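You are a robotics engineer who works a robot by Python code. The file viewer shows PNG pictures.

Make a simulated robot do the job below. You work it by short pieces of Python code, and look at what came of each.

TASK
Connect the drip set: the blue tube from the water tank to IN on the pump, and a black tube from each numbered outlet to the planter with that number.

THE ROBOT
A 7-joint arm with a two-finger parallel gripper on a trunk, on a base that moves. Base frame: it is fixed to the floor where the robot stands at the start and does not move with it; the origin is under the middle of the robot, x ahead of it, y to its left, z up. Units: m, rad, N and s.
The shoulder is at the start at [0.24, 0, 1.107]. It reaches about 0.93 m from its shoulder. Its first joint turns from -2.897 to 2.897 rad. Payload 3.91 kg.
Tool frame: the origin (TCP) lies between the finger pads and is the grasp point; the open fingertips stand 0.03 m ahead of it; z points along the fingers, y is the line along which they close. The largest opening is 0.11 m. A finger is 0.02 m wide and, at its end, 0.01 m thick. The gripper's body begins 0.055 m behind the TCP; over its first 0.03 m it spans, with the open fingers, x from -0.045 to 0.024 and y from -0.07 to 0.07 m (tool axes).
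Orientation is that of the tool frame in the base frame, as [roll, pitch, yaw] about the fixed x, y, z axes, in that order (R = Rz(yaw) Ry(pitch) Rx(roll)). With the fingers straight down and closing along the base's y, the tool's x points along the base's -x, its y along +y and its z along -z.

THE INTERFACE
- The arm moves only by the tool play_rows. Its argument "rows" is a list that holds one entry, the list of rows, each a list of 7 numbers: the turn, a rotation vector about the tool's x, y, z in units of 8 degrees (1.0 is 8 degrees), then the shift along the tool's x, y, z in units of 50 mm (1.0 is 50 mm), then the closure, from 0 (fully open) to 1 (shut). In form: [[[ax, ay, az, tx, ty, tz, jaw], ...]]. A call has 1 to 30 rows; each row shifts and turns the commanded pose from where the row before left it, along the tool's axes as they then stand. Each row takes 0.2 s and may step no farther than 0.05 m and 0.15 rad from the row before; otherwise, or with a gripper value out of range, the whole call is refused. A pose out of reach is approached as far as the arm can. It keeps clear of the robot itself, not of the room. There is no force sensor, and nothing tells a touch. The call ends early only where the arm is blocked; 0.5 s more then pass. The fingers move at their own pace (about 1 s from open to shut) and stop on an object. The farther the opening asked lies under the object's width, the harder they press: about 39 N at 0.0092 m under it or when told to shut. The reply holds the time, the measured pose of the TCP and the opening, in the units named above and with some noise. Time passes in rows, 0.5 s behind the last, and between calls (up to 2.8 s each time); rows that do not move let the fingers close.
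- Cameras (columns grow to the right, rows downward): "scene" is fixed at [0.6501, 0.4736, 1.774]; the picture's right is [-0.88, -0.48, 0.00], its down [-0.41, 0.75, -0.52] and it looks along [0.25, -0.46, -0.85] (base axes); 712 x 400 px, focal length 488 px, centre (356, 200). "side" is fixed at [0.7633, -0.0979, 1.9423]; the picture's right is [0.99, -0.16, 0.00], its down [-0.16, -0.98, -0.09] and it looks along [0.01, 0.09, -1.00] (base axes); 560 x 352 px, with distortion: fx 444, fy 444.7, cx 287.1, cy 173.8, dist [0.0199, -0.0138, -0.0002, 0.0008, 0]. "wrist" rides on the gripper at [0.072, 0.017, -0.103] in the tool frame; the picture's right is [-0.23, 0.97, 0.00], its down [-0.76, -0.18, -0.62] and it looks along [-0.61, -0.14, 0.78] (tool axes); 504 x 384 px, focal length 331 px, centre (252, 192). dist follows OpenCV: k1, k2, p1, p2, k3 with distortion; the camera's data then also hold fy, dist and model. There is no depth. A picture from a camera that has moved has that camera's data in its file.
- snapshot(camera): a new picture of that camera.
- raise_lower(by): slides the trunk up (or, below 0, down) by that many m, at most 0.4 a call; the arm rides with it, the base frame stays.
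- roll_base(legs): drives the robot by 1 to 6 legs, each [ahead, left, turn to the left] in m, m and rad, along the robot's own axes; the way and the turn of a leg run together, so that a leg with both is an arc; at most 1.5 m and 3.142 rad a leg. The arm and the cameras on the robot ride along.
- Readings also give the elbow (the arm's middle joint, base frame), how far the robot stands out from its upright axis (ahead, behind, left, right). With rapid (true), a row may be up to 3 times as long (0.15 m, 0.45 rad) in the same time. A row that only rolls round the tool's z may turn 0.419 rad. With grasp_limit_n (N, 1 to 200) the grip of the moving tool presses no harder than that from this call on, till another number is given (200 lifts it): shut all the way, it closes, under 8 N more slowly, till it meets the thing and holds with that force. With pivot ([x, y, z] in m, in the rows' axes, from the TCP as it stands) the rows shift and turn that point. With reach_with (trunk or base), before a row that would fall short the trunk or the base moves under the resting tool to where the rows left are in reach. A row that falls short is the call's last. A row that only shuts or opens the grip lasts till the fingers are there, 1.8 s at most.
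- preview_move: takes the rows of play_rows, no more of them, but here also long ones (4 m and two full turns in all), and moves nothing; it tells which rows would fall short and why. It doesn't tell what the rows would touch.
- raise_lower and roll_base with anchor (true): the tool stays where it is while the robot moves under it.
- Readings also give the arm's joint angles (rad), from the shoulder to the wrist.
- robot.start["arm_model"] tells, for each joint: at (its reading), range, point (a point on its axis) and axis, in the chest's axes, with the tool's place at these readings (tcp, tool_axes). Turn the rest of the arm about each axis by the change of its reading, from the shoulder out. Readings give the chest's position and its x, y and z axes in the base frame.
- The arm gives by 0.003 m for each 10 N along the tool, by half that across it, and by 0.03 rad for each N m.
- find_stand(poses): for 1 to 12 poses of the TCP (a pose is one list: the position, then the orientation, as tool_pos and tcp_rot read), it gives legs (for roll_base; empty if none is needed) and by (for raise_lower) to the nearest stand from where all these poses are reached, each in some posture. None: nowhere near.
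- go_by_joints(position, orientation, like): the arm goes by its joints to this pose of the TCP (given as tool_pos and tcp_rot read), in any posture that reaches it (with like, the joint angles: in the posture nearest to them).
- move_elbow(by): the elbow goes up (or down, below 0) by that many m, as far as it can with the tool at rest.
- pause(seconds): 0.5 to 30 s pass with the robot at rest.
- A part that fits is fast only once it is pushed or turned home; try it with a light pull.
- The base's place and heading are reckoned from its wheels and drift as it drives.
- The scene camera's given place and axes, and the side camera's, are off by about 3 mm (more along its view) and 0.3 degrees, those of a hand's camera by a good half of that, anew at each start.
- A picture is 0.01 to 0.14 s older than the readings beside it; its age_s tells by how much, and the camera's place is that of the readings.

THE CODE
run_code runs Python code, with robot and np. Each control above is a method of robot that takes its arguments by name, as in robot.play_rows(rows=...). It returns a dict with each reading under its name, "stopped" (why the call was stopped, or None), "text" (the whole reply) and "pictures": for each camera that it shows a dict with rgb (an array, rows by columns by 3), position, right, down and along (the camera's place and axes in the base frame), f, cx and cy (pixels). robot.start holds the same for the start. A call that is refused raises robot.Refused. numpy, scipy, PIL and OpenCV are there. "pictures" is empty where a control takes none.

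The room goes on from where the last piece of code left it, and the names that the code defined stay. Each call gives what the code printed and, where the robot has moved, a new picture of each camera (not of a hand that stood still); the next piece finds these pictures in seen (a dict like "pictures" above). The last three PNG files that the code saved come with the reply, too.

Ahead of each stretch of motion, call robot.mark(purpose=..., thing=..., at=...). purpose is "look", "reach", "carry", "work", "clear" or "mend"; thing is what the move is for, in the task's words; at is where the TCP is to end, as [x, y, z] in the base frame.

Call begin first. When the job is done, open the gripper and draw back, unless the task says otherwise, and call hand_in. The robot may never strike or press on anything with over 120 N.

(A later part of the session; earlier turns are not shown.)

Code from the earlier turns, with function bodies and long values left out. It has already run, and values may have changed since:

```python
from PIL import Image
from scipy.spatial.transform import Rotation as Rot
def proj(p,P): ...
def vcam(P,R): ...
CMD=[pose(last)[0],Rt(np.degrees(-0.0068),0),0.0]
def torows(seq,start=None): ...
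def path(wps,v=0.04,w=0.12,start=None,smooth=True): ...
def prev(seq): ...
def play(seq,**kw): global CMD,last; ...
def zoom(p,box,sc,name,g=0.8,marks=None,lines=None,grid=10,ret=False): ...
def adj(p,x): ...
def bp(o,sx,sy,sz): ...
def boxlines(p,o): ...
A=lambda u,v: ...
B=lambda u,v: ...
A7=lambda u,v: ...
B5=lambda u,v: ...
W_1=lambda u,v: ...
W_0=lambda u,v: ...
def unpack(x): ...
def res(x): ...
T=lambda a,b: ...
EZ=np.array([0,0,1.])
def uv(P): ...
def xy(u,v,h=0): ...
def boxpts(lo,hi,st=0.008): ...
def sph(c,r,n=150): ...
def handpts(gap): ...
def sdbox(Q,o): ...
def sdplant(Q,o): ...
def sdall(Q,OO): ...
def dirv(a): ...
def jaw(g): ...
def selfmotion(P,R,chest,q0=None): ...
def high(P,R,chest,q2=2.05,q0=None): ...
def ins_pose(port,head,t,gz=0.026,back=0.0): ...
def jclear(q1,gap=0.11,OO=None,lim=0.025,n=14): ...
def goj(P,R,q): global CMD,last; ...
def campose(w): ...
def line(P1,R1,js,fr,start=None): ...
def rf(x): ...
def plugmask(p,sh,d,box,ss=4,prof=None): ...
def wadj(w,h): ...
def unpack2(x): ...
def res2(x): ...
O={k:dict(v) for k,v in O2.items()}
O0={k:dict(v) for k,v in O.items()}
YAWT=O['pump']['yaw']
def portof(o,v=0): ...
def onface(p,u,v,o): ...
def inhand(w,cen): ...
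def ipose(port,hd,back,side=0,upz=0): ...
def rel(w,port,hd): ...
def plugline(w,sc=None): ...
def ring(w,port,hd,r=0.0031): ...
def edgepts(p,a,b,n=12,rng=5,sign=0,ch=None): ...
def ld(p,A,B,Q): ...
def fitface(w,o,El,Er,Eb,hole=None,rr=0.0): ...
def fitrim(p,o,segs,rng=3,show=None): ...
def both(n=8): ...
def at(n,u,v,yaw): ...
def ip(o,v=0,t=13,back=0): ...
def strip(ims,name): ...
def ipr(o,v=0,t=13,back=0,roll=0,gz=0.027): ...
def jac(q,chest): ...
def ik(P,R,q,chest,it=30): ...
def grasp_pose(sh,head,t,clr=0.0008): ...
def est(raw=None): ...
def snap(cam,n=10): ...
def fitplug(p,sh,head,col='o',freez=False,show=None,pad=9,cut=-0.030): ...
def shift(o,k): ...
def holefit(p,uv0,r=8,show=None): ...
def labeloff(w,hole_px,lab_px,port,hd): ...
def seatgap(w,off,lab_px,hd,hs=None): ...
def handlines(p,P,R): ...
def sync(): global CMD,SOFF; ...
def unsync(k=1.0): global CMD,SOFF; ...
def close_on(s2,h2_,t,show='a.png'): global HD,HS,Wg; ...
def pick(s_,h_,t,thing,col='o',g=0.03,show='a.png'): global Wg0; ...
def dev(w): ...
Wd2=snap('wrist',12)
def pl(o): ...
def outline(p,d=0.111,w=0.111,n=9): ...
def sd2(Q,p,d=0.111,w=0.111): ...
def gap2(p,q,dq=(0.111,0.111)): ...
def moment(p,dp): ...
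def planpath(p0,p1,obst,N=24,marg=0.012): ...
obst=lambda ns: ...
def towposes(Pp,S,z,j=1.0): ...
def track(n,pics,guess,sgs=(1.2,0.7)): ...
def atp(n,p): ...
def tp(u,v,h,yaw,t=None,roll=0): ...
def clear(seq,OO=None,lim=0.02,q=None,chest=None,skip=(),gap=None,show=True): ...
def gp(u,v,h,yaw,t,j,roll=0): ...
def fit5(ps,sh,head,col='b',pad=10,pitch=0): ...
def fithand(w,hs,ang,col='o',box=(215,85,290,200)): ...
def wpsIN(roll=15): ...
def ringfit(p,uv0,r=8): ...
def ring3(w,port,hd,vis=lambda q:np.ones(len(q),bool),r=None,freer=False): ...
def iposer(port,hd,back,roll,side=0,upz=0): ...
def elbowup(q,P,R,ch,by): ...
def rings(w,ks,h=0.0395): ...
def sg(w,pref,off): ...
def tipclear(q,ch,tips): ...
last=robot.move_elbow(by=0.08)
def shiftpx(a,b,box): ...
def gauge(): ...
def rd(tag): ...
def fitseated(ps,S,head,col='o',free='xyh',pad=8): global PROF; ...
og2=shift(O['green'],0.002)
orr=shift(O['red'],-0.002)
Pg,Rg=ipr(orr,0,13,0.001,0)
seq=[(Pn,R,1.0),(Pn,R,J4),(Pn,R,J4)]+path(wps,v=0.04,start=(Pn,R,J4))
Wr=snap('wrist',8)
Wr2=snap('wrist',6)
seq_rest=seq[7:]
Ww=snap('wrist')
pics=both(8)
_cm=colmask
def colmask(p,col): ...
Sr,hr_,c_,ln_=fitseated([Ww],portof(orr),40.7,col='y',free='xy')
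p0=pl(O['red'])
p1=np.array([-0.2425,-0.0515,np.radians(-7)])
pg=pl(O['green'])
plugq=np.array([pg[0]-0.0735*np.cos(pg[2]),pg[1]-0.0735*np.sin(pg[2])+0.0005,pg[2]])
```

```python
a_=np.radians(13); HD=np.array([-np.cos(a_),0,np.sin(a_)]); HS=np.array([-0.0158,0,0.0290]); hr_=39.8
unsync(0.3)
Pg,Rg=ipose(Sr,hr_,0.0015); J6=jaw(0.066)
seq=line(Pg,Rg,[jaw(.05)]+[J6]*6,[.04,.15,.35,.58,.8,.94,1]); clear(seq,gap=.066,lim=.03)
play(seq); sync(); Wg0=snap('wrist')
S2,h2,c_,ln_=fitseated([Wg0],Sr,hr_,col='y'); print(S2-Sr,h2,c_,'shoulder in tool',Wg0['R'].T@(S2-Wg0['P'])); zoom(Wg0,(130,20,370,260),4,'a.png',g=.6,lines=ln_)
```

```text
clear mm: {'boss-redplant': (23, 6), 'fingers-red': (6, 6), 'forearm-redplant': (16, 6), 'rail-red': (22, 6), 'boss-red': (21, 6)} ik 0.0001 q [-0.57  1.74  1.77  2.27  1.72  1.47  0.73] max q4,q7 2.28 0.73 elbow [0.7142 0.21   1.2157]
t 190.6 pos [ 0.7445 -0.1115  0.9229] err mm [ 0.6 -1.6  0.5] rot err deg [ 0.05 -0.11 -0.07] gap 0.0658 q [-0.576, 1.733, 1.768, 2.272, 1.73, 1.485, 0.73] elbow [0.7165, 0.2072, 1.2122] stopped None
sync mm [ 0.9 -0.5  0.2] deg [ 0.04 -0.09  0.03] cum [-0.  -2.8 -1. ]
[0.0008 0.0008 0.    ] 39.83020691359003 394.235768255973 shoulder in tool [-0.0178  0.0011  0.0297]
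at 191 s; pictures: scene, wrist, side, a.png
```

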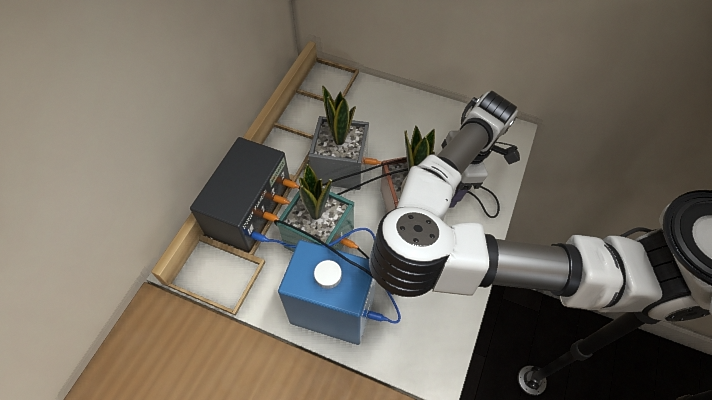

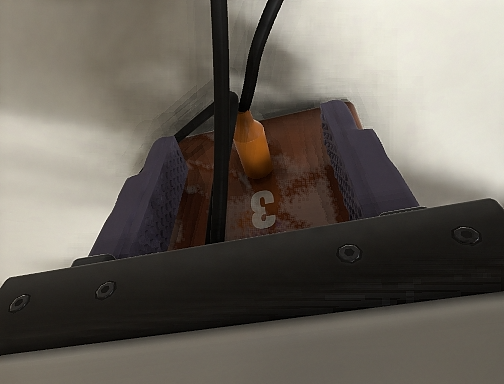

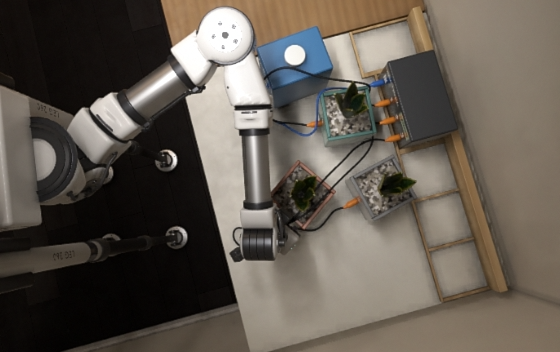

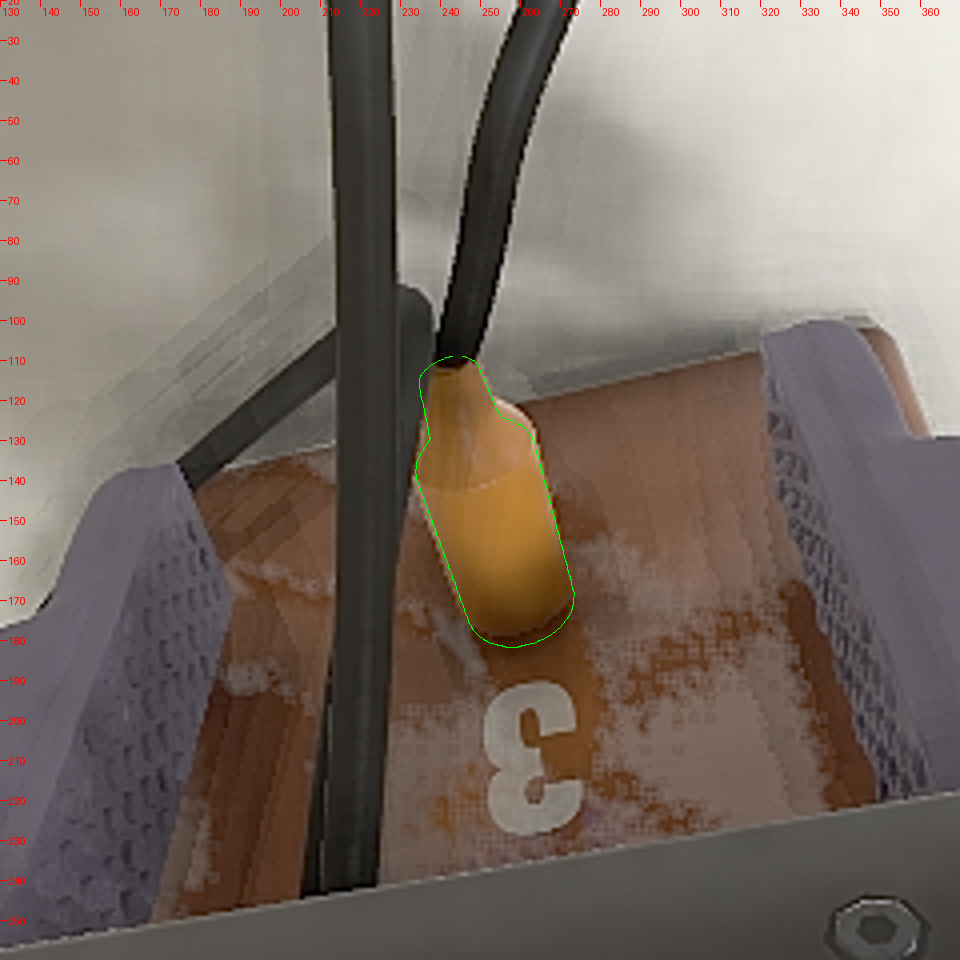

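```python
S2=S2-0.0013*dirv(hr_); hr_=39.6
P=CMD[0]+0.0007*CMD[1][:,1]-0.001*EZ; R=CMD[1]
play([(P,R,jaw(0.045)),(P,R,jaw(0.025)),(P,R,1.0)]); sync(); Wg=snap('wrist')
HS=Wg['R'].T@(S2-Wg['P']); HS[1]=0; d_=Wg['R'].T@dirv(hr_); d_[1]=0; HD=d_/np.linalg.norm(d_); print(HS,HD,gauge())
zoom(Wg,(190,60,310,235),6,'a.png',g=0.5,lines=plugline(Wg))
pics=both(6); O['red']=track('red',pics,O['red'])
p0=pl(O['red']); PR2=planpath(p0,p1,obst(['green','grey','tank'])+[(plugq,(0.036,0.0134))],marg=0.02)
```

```text
t 192.0 pos [ 0.7438 -0.1087  0.923 ] err mm [-0.6  1.1  1.4] rot err deg [-0.06 -0.01 -0.45] gap 0.0124 q [-0.578, 1.733, 1.772, 2.278, 1.733, 1.482, 0.737] elbow [0.7154, 0.2112, 1.2123] stopped None
sync mm [-0.7  1.1  0.2] deg [-0.01  0.06 -0.51] cum [-0.8 -1.7 -0.8]
[-0.0166  0.      0.0286] [-0.9742  0.      0.2256] 0.0
red uv [-0.2674 -0.145 ] yaw(table) 34.4 moved mm 138.0 turned 30.4 match 0.19
moment arm mm [-28. -26. -24. -21. -18. -15. -12.  -9.  -7. -10.  -6.   7.   8.   5.   2.  -1.  -3.  -4.  -4.  -2.  -0.   2.   4.   5.]
gaps mm [array([75., 59., 45., 33., 24., 17., 12.,  9.,  6.]), array([41., 26., 20., 20., 21., 24., 30., 38., 47.]), array([152., 137., 125., 116., 109., 104.,  99.,  90.,  74.]), array([86., 70., 54., 40., 29., 21., 15., 10.,  6.])]
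[[-0.267 -0.145 34.446]
 [-0.257 -0.13  38.194]
 [-0.249 -0.117 38.137]
 [-0.244 -0.106 33.19 ]
 [-0.242 -0.096 25.165]
 [-0.242 -0.085 16.581]
 [-0.242 -0.073  8.58 ]
 [-0.242 -0.062  0.863]
 [-0.242 -0.051 -7.001]]
at 192 s; pictures: scene, wrist, side, a.png
```

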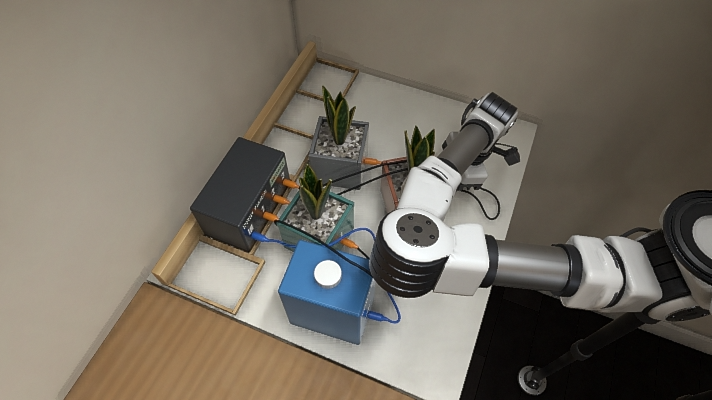

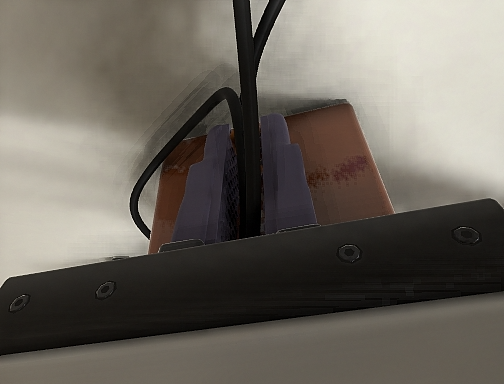

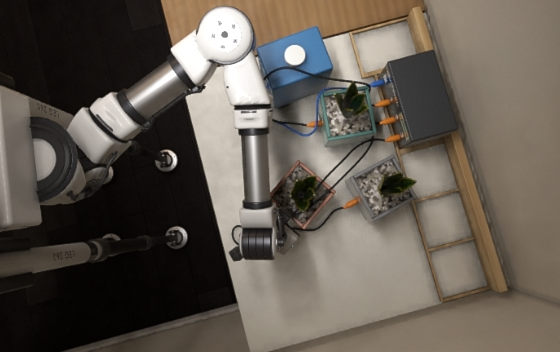

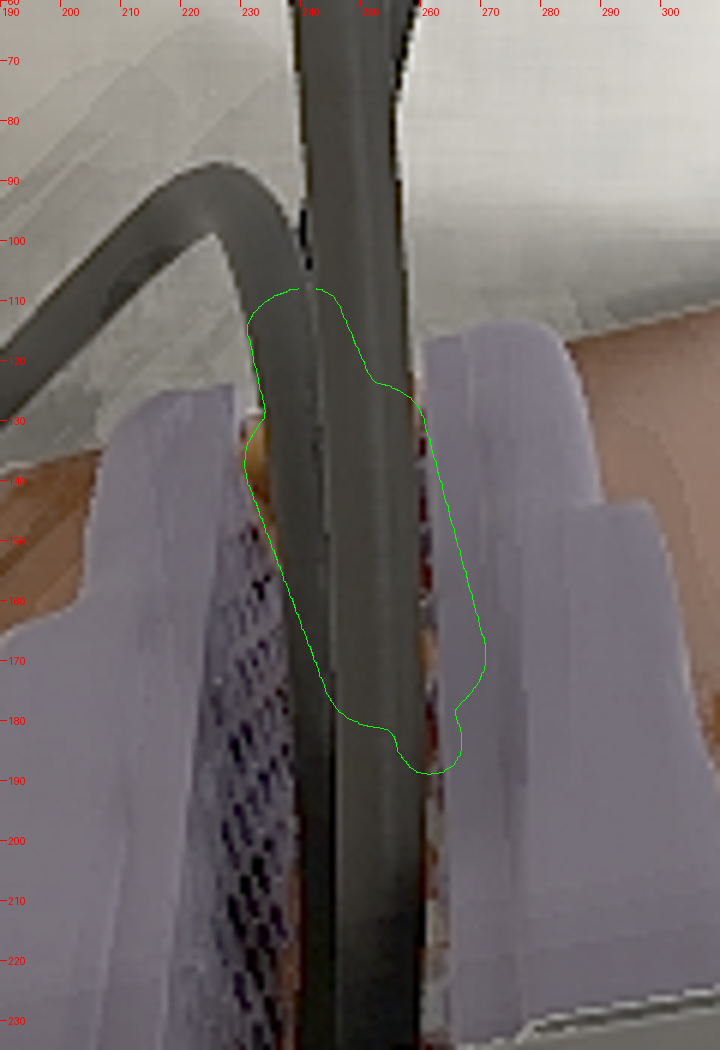

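```python
p0=np.array([-0.2676,-0.1449,np.radians(hr_-0.4)-YAWT])
PR2=planpath(p0,p1,obst(['green','grey','tank'])+[(plugq,(0.036,0.0134))],marg=0.016)
S=Wg['P']+Wg['R']@HS; TP=towposes(PR2,S,S[2]); print(TP[0][0]-CMD[0],Rot.from_matrix(TP[0][1]@CMD[1].T).as_rotvec(degrees=True))
q=np.array(last['joint angles']); OO=dict(O)
for i in range(2,25,3):
    OO['red']=atp('red',PR2[i]); q=clear([TP[i]],OO=OO,q=q,gap=.013,lim=.02)
idx=[1,3,5,7,9,11,13,15,17,18,19]; seq=[TP[i] for i in idx]; prev([TP[i] for i in idx+[21,23,24]])
print([round(float(np.linalg.norm(a[0]-b[0]))*1e3) for a,b in zip([TP[0]]+seq,seq)])
```

```text
moment arm mm [-23. -21. -19. -16. -13. -10.  -7.  -5.  -3.  -7.  -4.   7.   7.   5.   2.  -1.  -3.  -4.  -3.  -2.  -0.   2.   3.   4.]
gaps mm [array([74., 58., 43., 32., 23., 17., 12., 10.,  6.]), array([42., 24., 16., 16., 17., 21., 29., 38., 47.]), array([152., 138., 127., 119., 112., 106., 100.,  91.,  74.]), array([85., 69., 55., 42., 31., 23., 16., 10.,  6.])]
[[-0.268 -0.145 33.509]
 [-0.255 -0.131 38.24 ]
 [-0.245 -0.12  39.341]
 [-0.239 -0.11  35.465]
 [-0.238 -0.1   27.875]
 [-0.239 -0.088 18.852]
 [-0.241 -0.075  9.915]
 [-0.242 -0.063  1.372]
 [-0.242 -0.051 -7.001]]
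socket in planter frame [-0.0541  0.0016]
[-0.  0.  0.] [ 0.0006  0.0005 -0.1212]
clear mm: {'fingers-red': (6, 0), 'forearm-redplant': (15, 0)} ik 0.0002 q [-0.59  1.73  1.77  2.25  1.72  1.48  0.72] max q4,q7 2.25 0.72 elbow [0.7125 0.2168 1.2123]
clear mm: {'fingers-red': (6, 0), 'forearm-redplant': (15, 0)} ik 0.0 q [-0.61  1.73  1.77  2.23  1.72  1.48  0.73] max q4,q7 2.23 0.73 elbow [0.708  0.225  1.2125]
clear mm: {'fingers-red': (6, 0)} ik 0.0 q [-0.65  1.74  1.77  2.24  1.73  1.47  0.79] max q4,q7 2.24 0.79 elbow [0.7    0.2379 1.2146]
clear mm: {'fingers-red': (6, 0)} ik 0.0 q [-0.72  1.75  1.78  2.29  1.76  1.43  0.92] max q4,q7 2.29 0.92 elbow [0.6864 0.2571 1.2185]
clear mm: {'fingers-red': (6, 0)} ik 0.0 q [-0.81  1.77  1.78  2.35  1.79  1.38  1.09] max q4,q7 2.35 1.09 elbow [0.666  0.2816 1.2237]
clear mm: {'fingers-red': (6, 0)} ik 0.0 q [-0.91  1.78  1.79  2.41  1.82  1.33  1.28] max q4,q7 2.41 1.28 elbow [0.6398 0.3074 1.2294]
clear mm: {'fingers-red': (6, 0)} ik 0.0 q [-1.02  1.8   1.8   2.45  1.83  1.26  1.49] max q4,q7 2.45 1.49 elbow [0.6104 0.3308 1.2351]
clear mm: {'fingers-red': (6, 0)} ik 0.0 q [-1.12  1.82  1.8   2.47  1.84  1.2   1.71] max q4,q7 2.47 1.71 elbow [0.5805 0.3498 1.2407]
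14 rows: every row is in reach
[6, 12, 11, 9, 10, 12, 15, 16, 17, 8, 8]
at 192 s; pictures: scene, wrist, side
```

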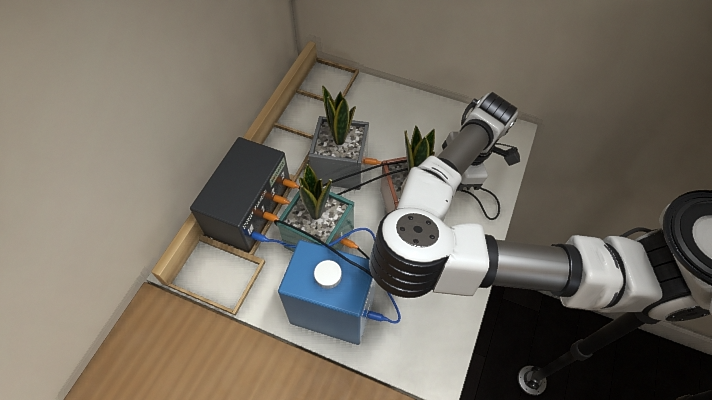

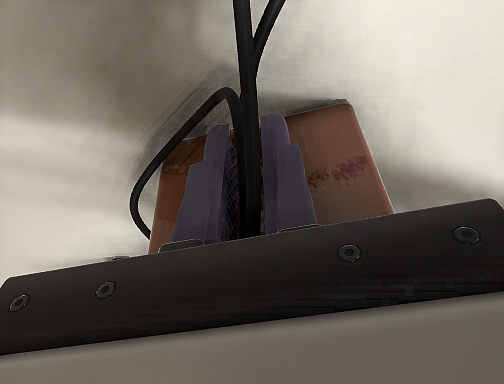

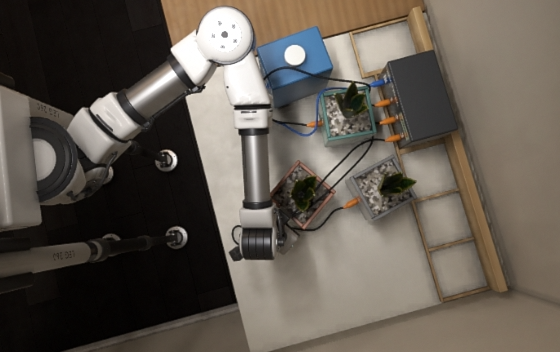

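```python
idx=[1,3,5,7,9,11,13,15,16,17]; seq=[TP[i] for i in idx]
robot.mark(purpose="carry",thing="planter 3 back to its place",at=TP[-1][0].tolist())
play(seq); We=snap('wrist'); print(gauge(),uv(We['P']+We['R']@HS))
pics=both(8); O['red']=track('red',pics,atp('red',PR2[17])); print(PR2[17]*[1,1,57.3]); o_=track('grey',pics,O['grey'])
zoom(pics['side'],(200,70,420,260),5,'a.png',g=0.7,lines=boxlines(pics['side'],O['red'])[1:2]); zoom(pics['scene'],(280,110,520,320),5,'b.png',g=0.7)
```

```text
t 194.5 pos [ 0.7502 -0.0185  0.9216] err mm [-1.  -2.  -0.2] rot err deg [ 0.11 -0.23  0.12] gap 0.0124 q [-0.92, 1.791, 1.785, 2.412, 1.813, 1.326, 1.274] elbow [0.6375, 0.3026, 1.2312] stopped None
0.0 [-0.2948 -0.0912  0.0399]
red uv [-0.2395 -0.0816] yaw(table) 10.8 moved mm 68.8 turned 6.8 match 0.59
[-0.2406 -0.0794 12.8454]
grey uv [-0.0863 -0.1774] yaw(table) 13.5 moved mm 35.3 turned 1.7 match 0.92
at 194 s; pictures: scene, wrist, side, a.png, b.png
```

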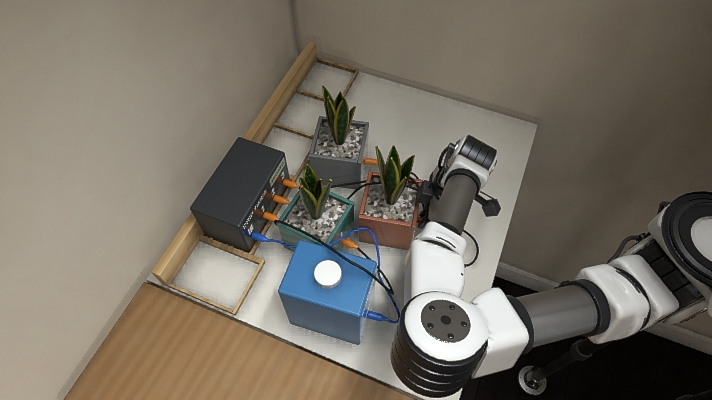

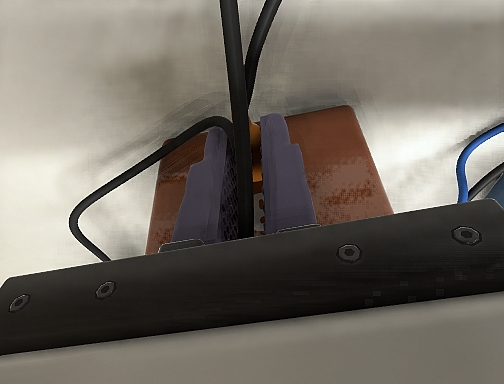

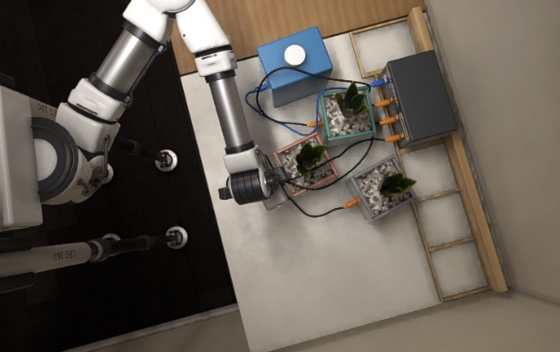

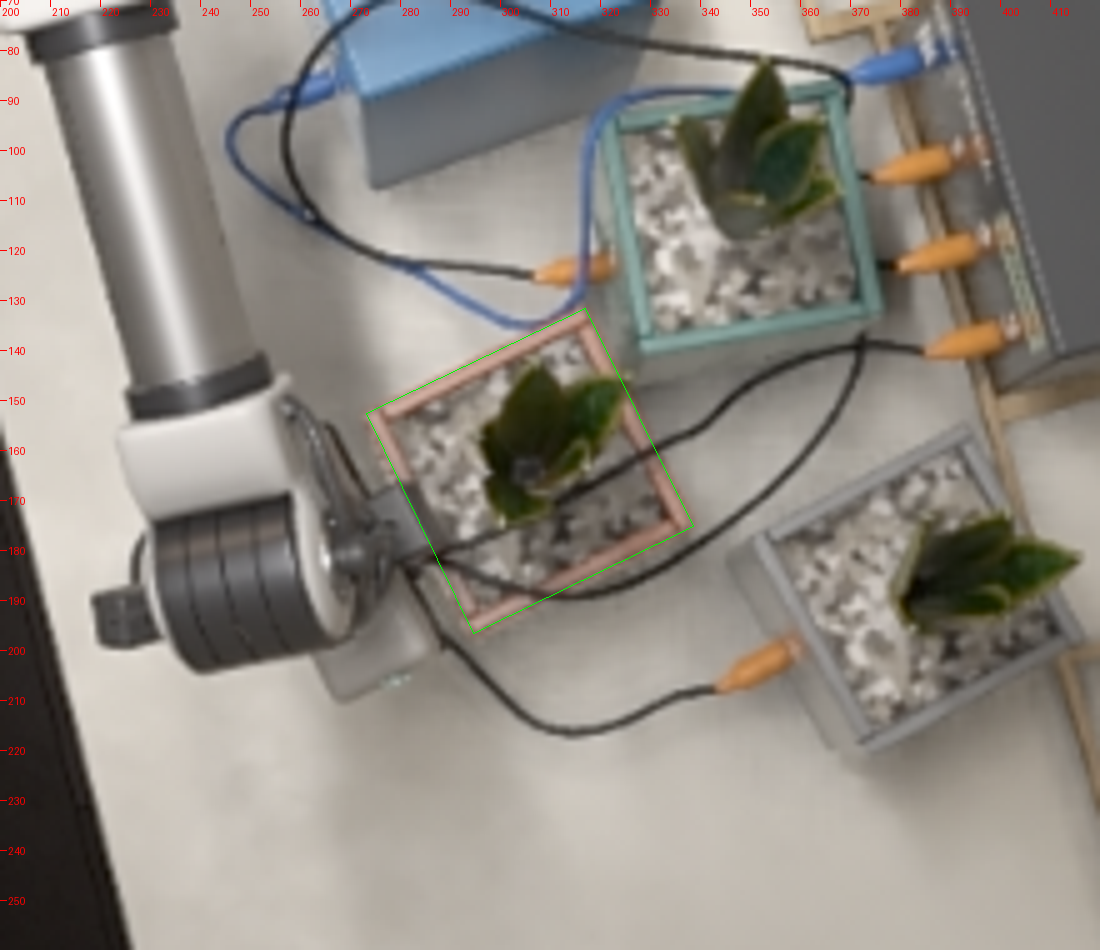

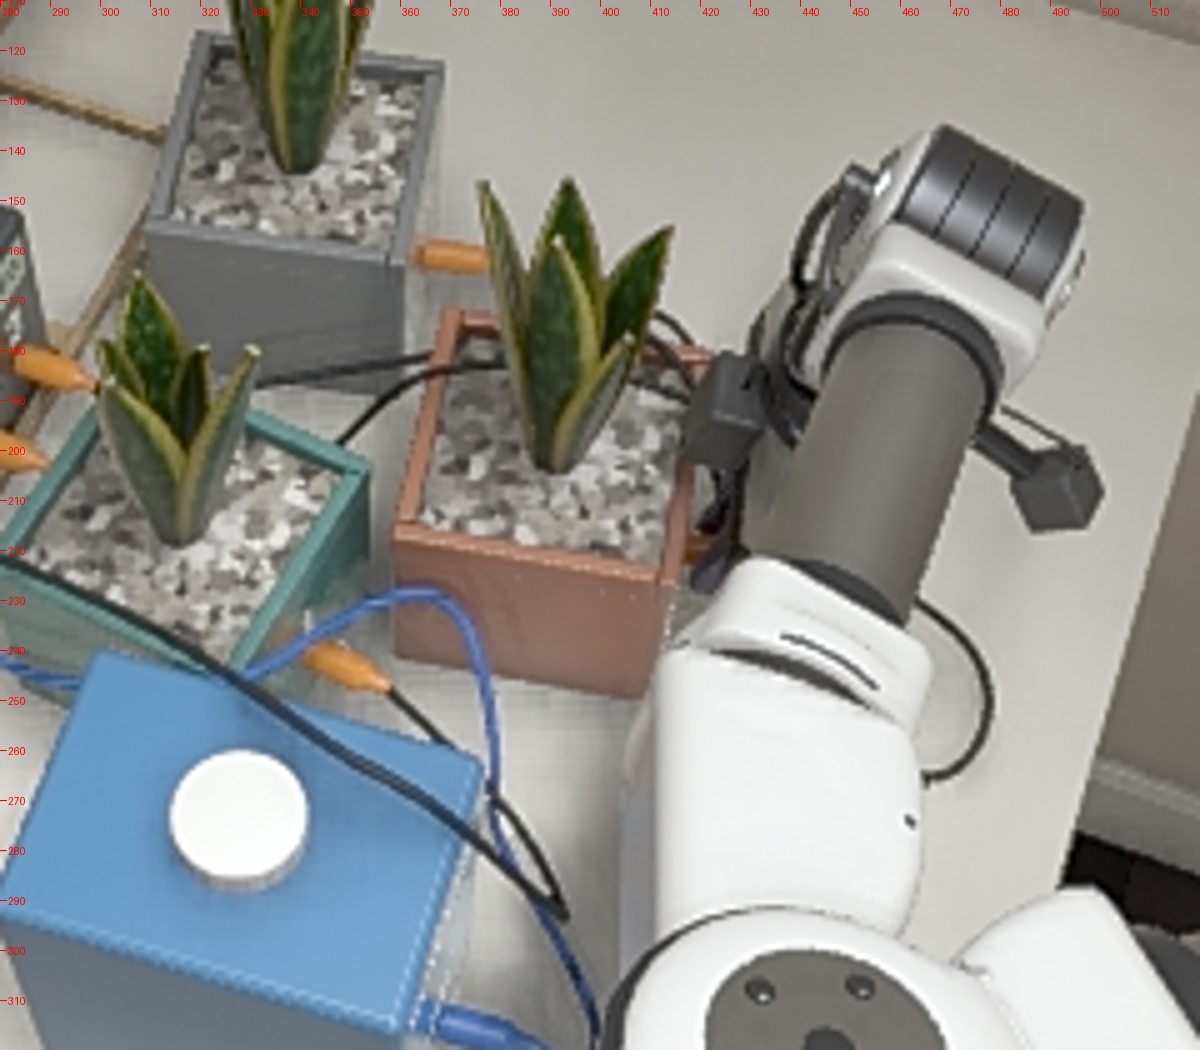

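```python
PR3=PR2.copy()
for i in range(18,25): k=(i-17)/7; PR3[i]=PR2[i]+k*np.array([-0.0005,0.0018,np.radians(1.0)])
TP3=towposes(PR3,S,S[2])
play([TP3[i] for i in (18,20,22,23,24)]); We=snap('wrist'); print(gauge(),uv(We['P']+We['R']@HS))
pics=both(8); O['red']=track('red',pics,atp('red',PR3[24])); o_=track('green',pics,O['green']); o_=track('grey',pics,O['grey']); print('gap',gap2(pl(O['red']),pg),gap2(pl(O['red']),plugq,(0.036,0.0134)))
zoom(pics['side'],(200,50,420,240),5,'a.png',g=0.7,lines=boxlines(pics['side'],O['red'])[1:2]); zoom(pics['scene'],(280,110,520,320),5,'b.png',g=0.7); zoom(We,(190,60,310,235),6,'c.png',g=0.5,lines=plugline(We))
```

```text
socket in planter frame [-0.0541  0.0016]
t 195.9 pos [0.7444 0.0365 0.9222] err mm [ 2.  -1.3  0.4] rot err deg [-0.2  -0.37 -0.06] gap 0.0124 q [-1.155, 1.829, 1.801, 2.471, 1.829, 1.169, 1.763] elbow [0.5698, 0.3523, 1.2411] stopped None
0.2 [-0.2951 -0.0448  0.0399]
red uv [-0.2394 -0.0527] yaw(table) -7.3 moved mm 42.8 turned -11.3 match 0.59
green uv [-0.118   0.0053] yaw(table) -4.4 moved mm 43.9 turned -2.2 match 0.67
grey uv [-0.0876 -0.1758] yaw(table) 12.1 moved mm 34.4 turned 0.3 match 0.88
gap 0.0027730879262454697 0.006532621114136342
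at 196 s; pictures: scene, wrist, side, a.png, b.png, c.png
```

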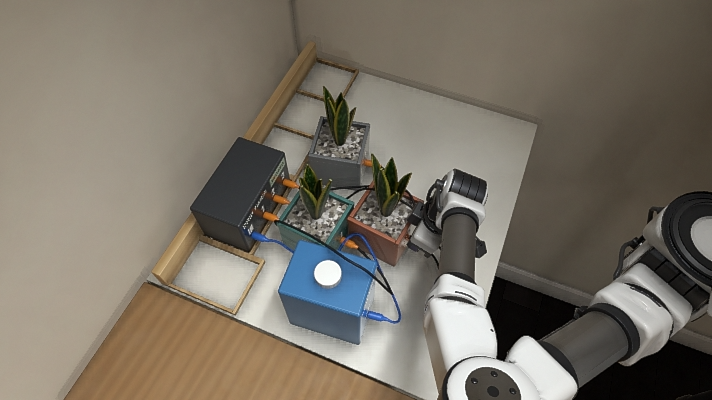

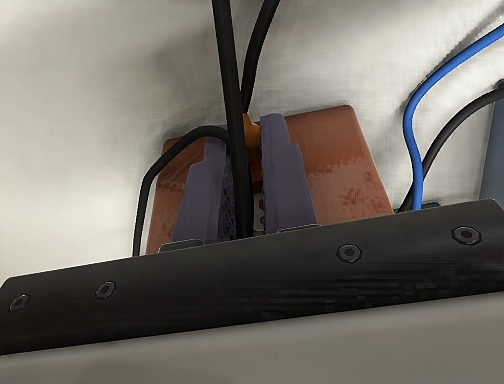

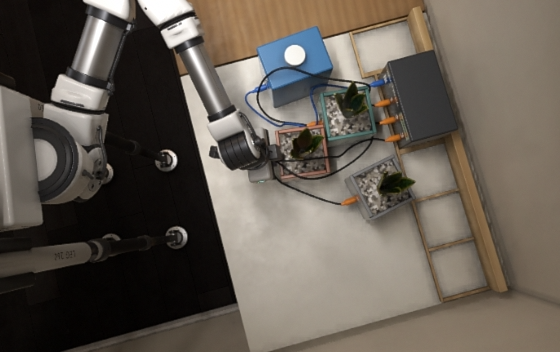

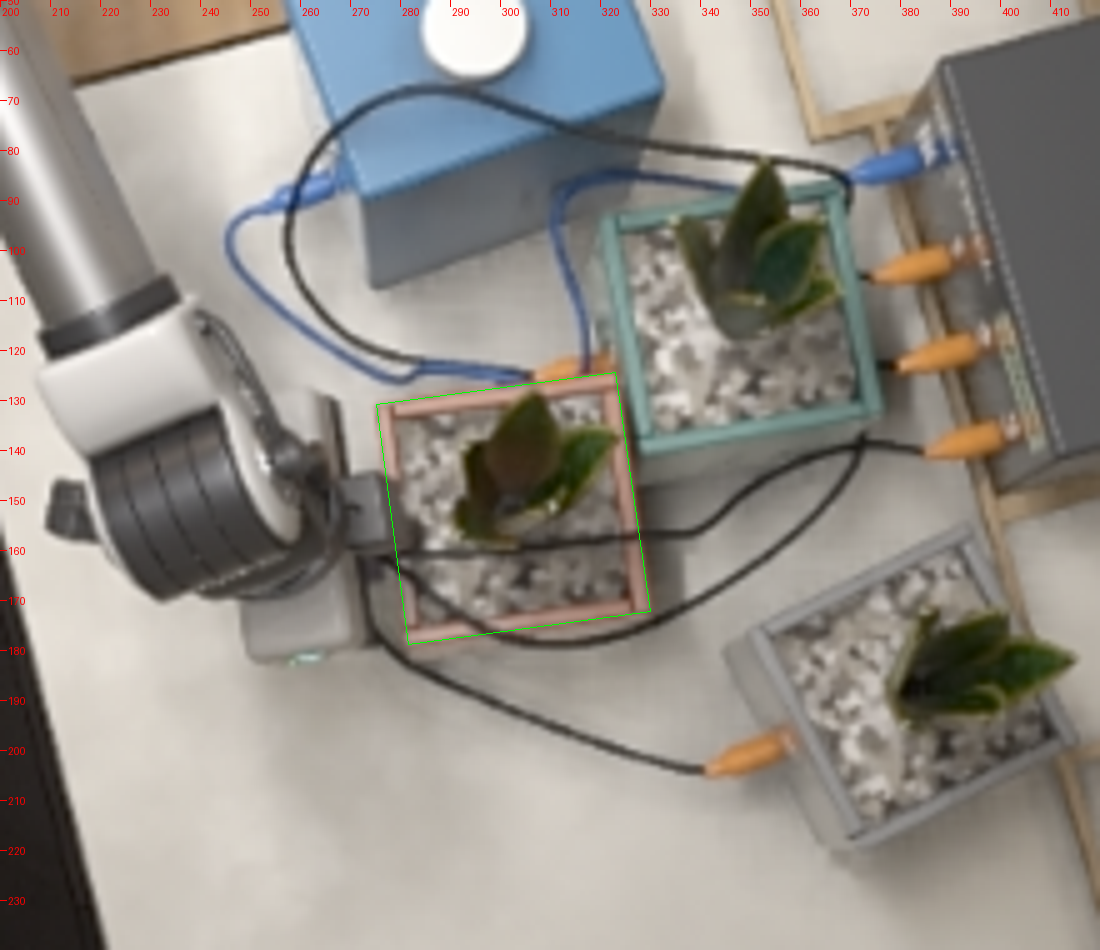

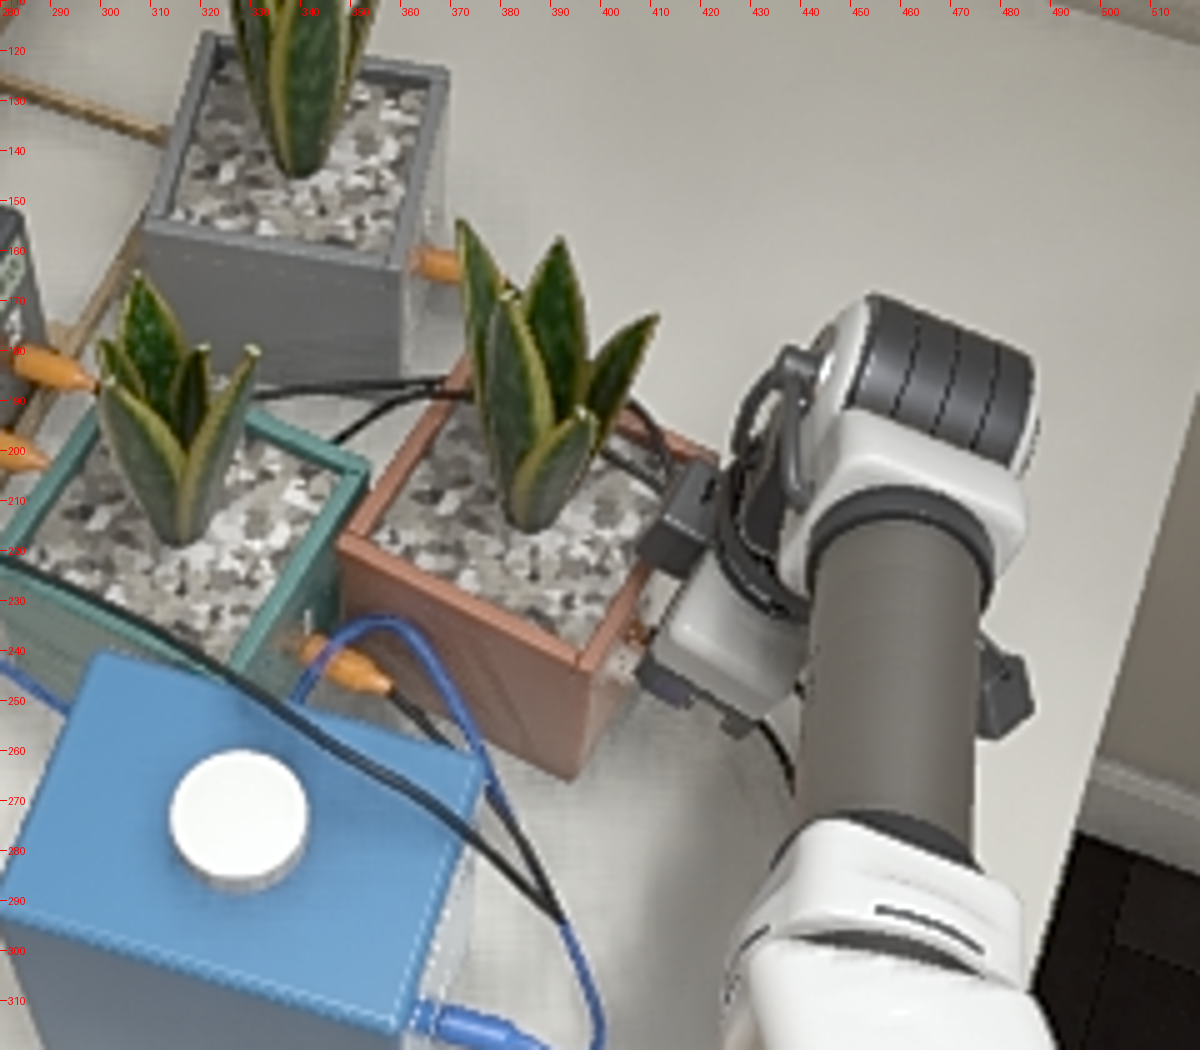

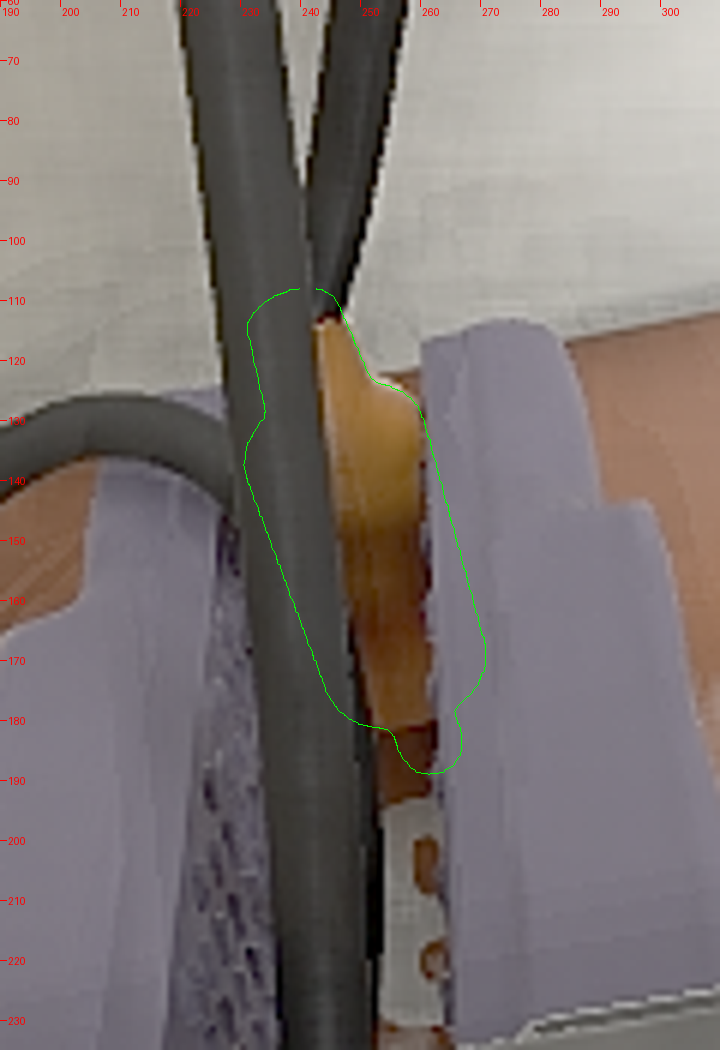

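```python
Wpre=We; hr2=np.degrees(PR3[24][2]+YAWT); f=dirv(hr2); l=dirv(hr2+90); P0=CMD[0].copy(); R=CMD[1]
robot.mark(purpose="work",thing="press the plug home in planter 3",at=(P0+0.006*f).tolist())
play([(P0+k*f,R,1.0) for k in (0.004,0.0085)]); We=snap('wrist'); print(gauge(),uv(We['P']+We['R']@HS)); dev(We)
pics=both(8); O['red']=track('red',pics,shift(O['red'],0.004)); O['green']=track('green',pics,O['green']); o_=track('grey',pics,O['grey'])
strip([zoom(w_,(235,160,275,235),10,None,g=.5,grid=5,ret=True) for w_ in (Wd2,Wpre,We)],'a.png')
```

```text
t 196.6 pos [0.7486 0.0382 0.9225] err mm [-2.3  0.4  0.7] rot err deg [0.02 0.32 0.05] gap 0.0124 q [-1.148, 1.831, 1.801, 2.452, 1.812, 1.171, 1.78] elbow [0.5731, 0.3514, 1.2455] stopped None
-0.6 [-0.2907 -0.0434  0.0394]
dev along,left,up mm [-2.5 -0.3 -0. ]
red uv [-0.2357 -0.0512] yaw(table) -7.6 moved mm 39.6 turned -11.6 match 0.59
green uv [-0.118   0.0054] yaw(table) -4.4 moved mm 43.9 turned -2.1 match 0.67
grey uv [-0.0876 -0.1758] yaw(table) 12.1 moved mm 34.4 turned 0.3 match 0.88
at 197 s; pictures: scene, wrist, side, a.png
```

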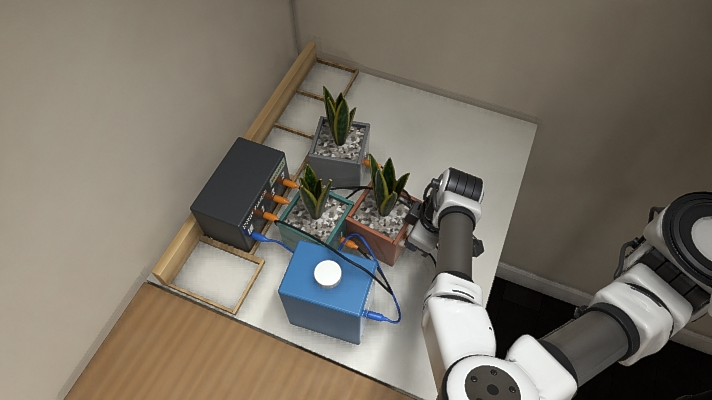

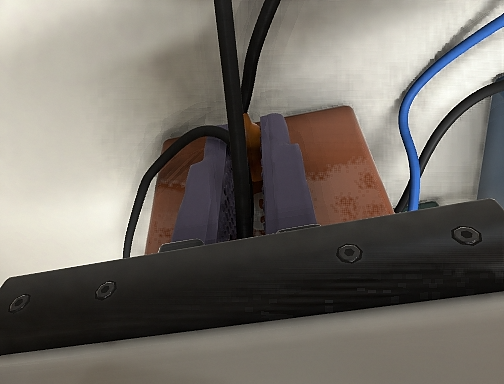

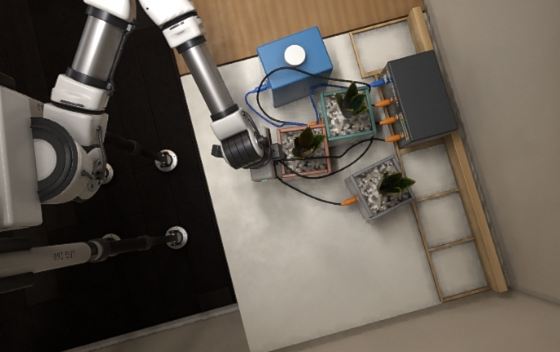

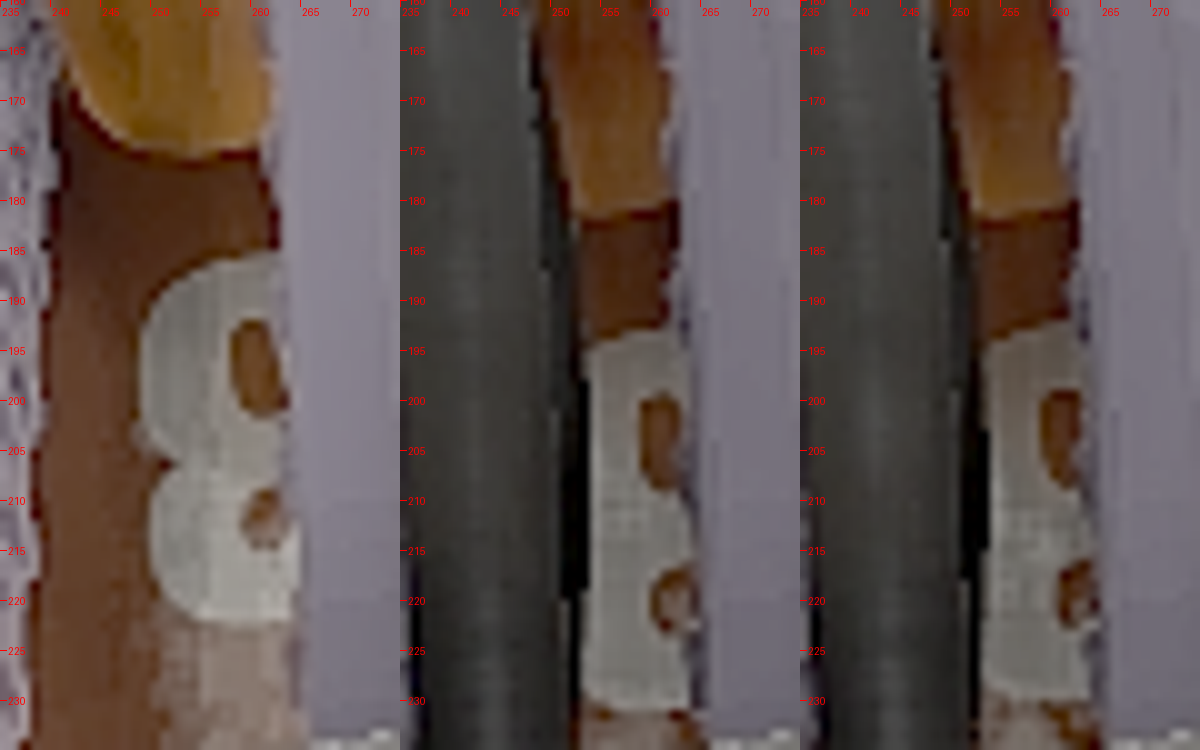

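```python
Wm=We
play([(P0+0.012*f,R,1.0)]); We=snap('wrist'); print(gauge(),uv(We['P']+We['R']@HS)); dev(We); print(shiftpx(Wpre,Wm,(253,186,263,232)),shiftpx(Wpre,We,(253,186,263,232)))
pics=both(8); O['red']=track('red',pics,shift(O['red'],0.002)); O['green']=track('green',pics,O['green'])
strip([zoom(w_,(235,160,275,235),10,None,g=.5,grid=5,ret=True) for w_ in (Wd2,Wm,We)],'a.png')
```

```text
t 197.3 pos [0.7508 0.0365 0.9224] err mm [-3.6 -1.2  0.6] rot err deg [ 0.09  0.38 -0.22] gap 0.0124 q [-1.148, 1.831, 1.801, 2.445, 1.803, 1.168, 1.792] elbow [0.5731, 0.3514, 1.2455] stopped None
-0.8 [-0.2892 -0.0441  0.0395]
dev along,left,up mm [-4.3 -0.7  0.1]
[ 0.22 -0.71] [ 0.01 -1.42]
red uv [-0.2346 -0.051 ] yaw(table) -7.2 moved mm 38.9 turned -11.2 match 0.59
green uv [-0.1173  0.0056] yaw(table) -4.3 moved mm 43.4 turned -2.0 match 0.67
at 197 s; pictures: scene, wrist, side, a.png
```

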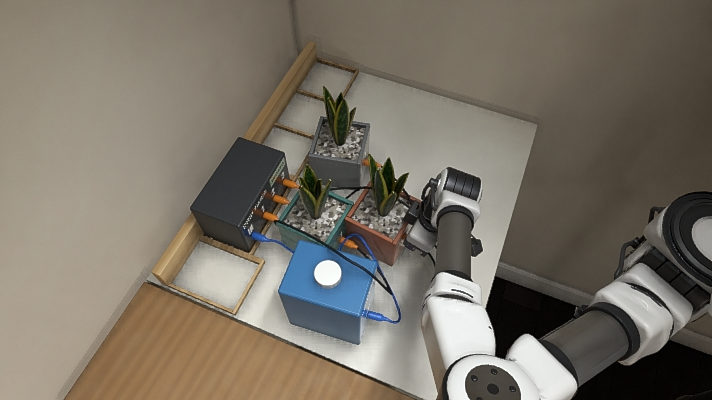

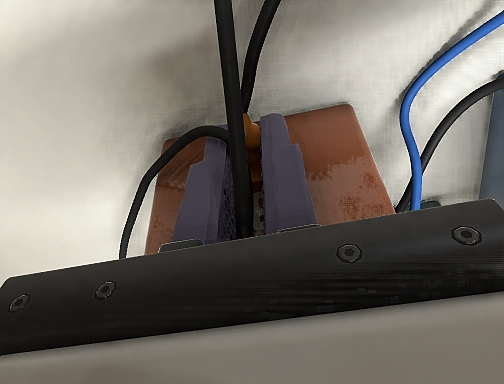

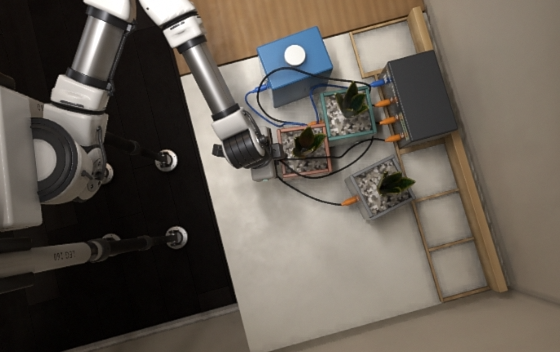

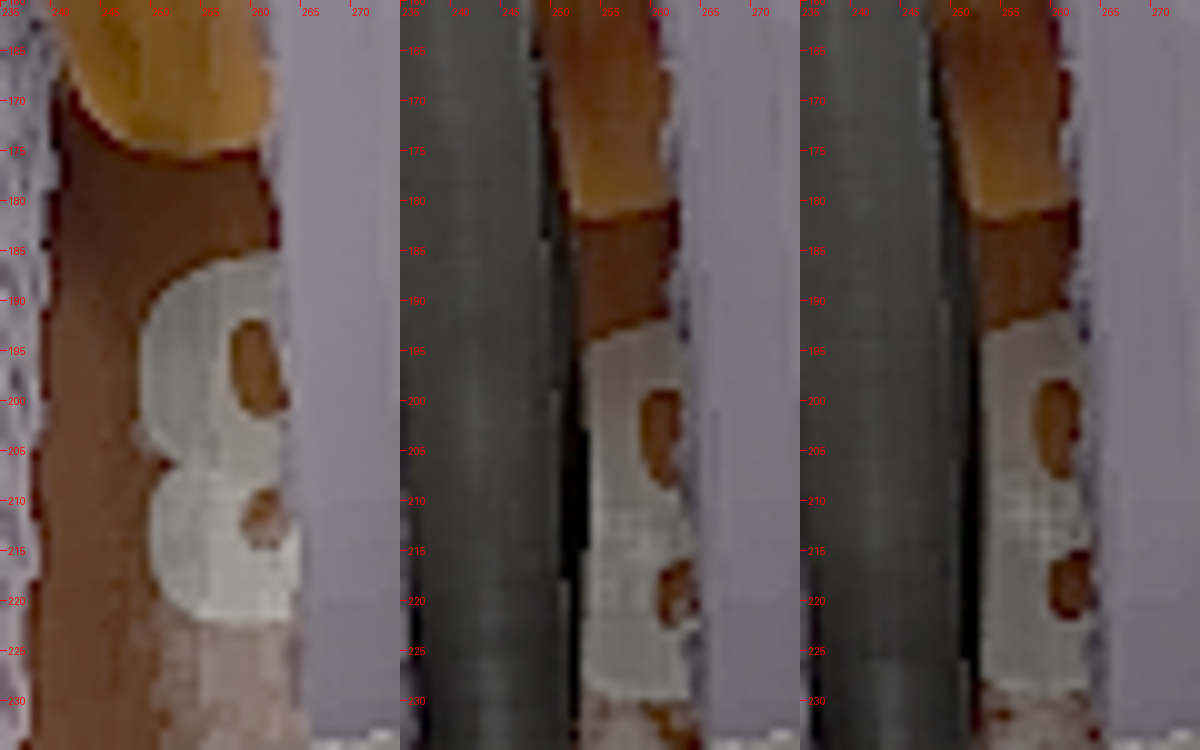

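```python
Pn=CMD[0]-0.003*f; J6=jaw(0.06)
up_=EZ-0.12*f
wps=[(Pn+0.035*up_-0.004*l,R,J6),(Pn+0.085*up_-0.012*l-0.004*f,R,J6),(Pn+0.135*up_-0.018*l-0.012*f,R,J6)]
seq=[(Pn,R,1.0),(Pn,R,jaw(0.035)),(Pn,R,J6),(Pn,R,J6)]+path(wps,v=0.028,start=(Pn,R,J6)); clear(seq,gap=.06,lim=.02)
robot.mark(purpose="clear",thing="plug in planter 3",at=seq[-1][0].tolist())
play(seq[:4]); Wr=snap('wrist',8); zoom(Wr,(130,20,370,260),4,'c.png',g=.6)
play(seq[4:]); Wr2=snap('wrist',8); zoom(Wr2,(0,0,504,280),2,'b.png',g=.6)
pics=both(16); zoom(pics['side'],(200,50,420,240),5,'a.png',g=0.7)
for n in ('red','green','grey','tank'): O[n]=track(n,pics,O[n])
```

```text
clear mm: {'fingers-red': (5, 0), 'boss-redplant': (19, 5)} ik 0.0001 q [-1.23  1.91  1.32  2.48  1.39  1.38  1.84] max q4,q7 2.48 1.84 elbow [0.5402 0.3537 1.2863]
t 198.8 pos [0.7527 0.0378 0.9215] err mm [ 1.3  0.1 -0.3] rot err deg [0.26 0.15 0.4 ] gap 0.06 q [-1.147, 1.831, 1.801, 2.445, 1.813, 1.171, 1.78] elbow [0.5752, 0.3529, 1.2437] stopped None
t 200.5 pos [0.7243 0.0194 1.0557] err mm [ 1.2 -0.5 -1.1] rot err deg [ 0.31 -0.14  0.58] gap 0.0597 q [-1.241, 1.922, 1.33, 2.491, 1.398, 1.374, 1.829] elbow [0.5387, 0.3522, 1.2899] stopped None
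red uv [-0.2347 -0.051 ] yaw(table) -7.2 moved mm 38.9 turned -11.2 match 0.63
green uv [-0.1173  0.0056] yaw(table) -4.3 moved mm 43.4 turned -2.0 match 0.68
grey uv [-0.1015 -0.1637] yaw(table) -1.9 moved mm 27.7 turned -13.7 match 0.68
tank uv [-0.2075  0.1378] yaw(table) 5.4 moved mm 37.7 turned -0.3 match 0.74
at 201 s; pictures: scene, wrist, side, c.png, b.png, a.png
```

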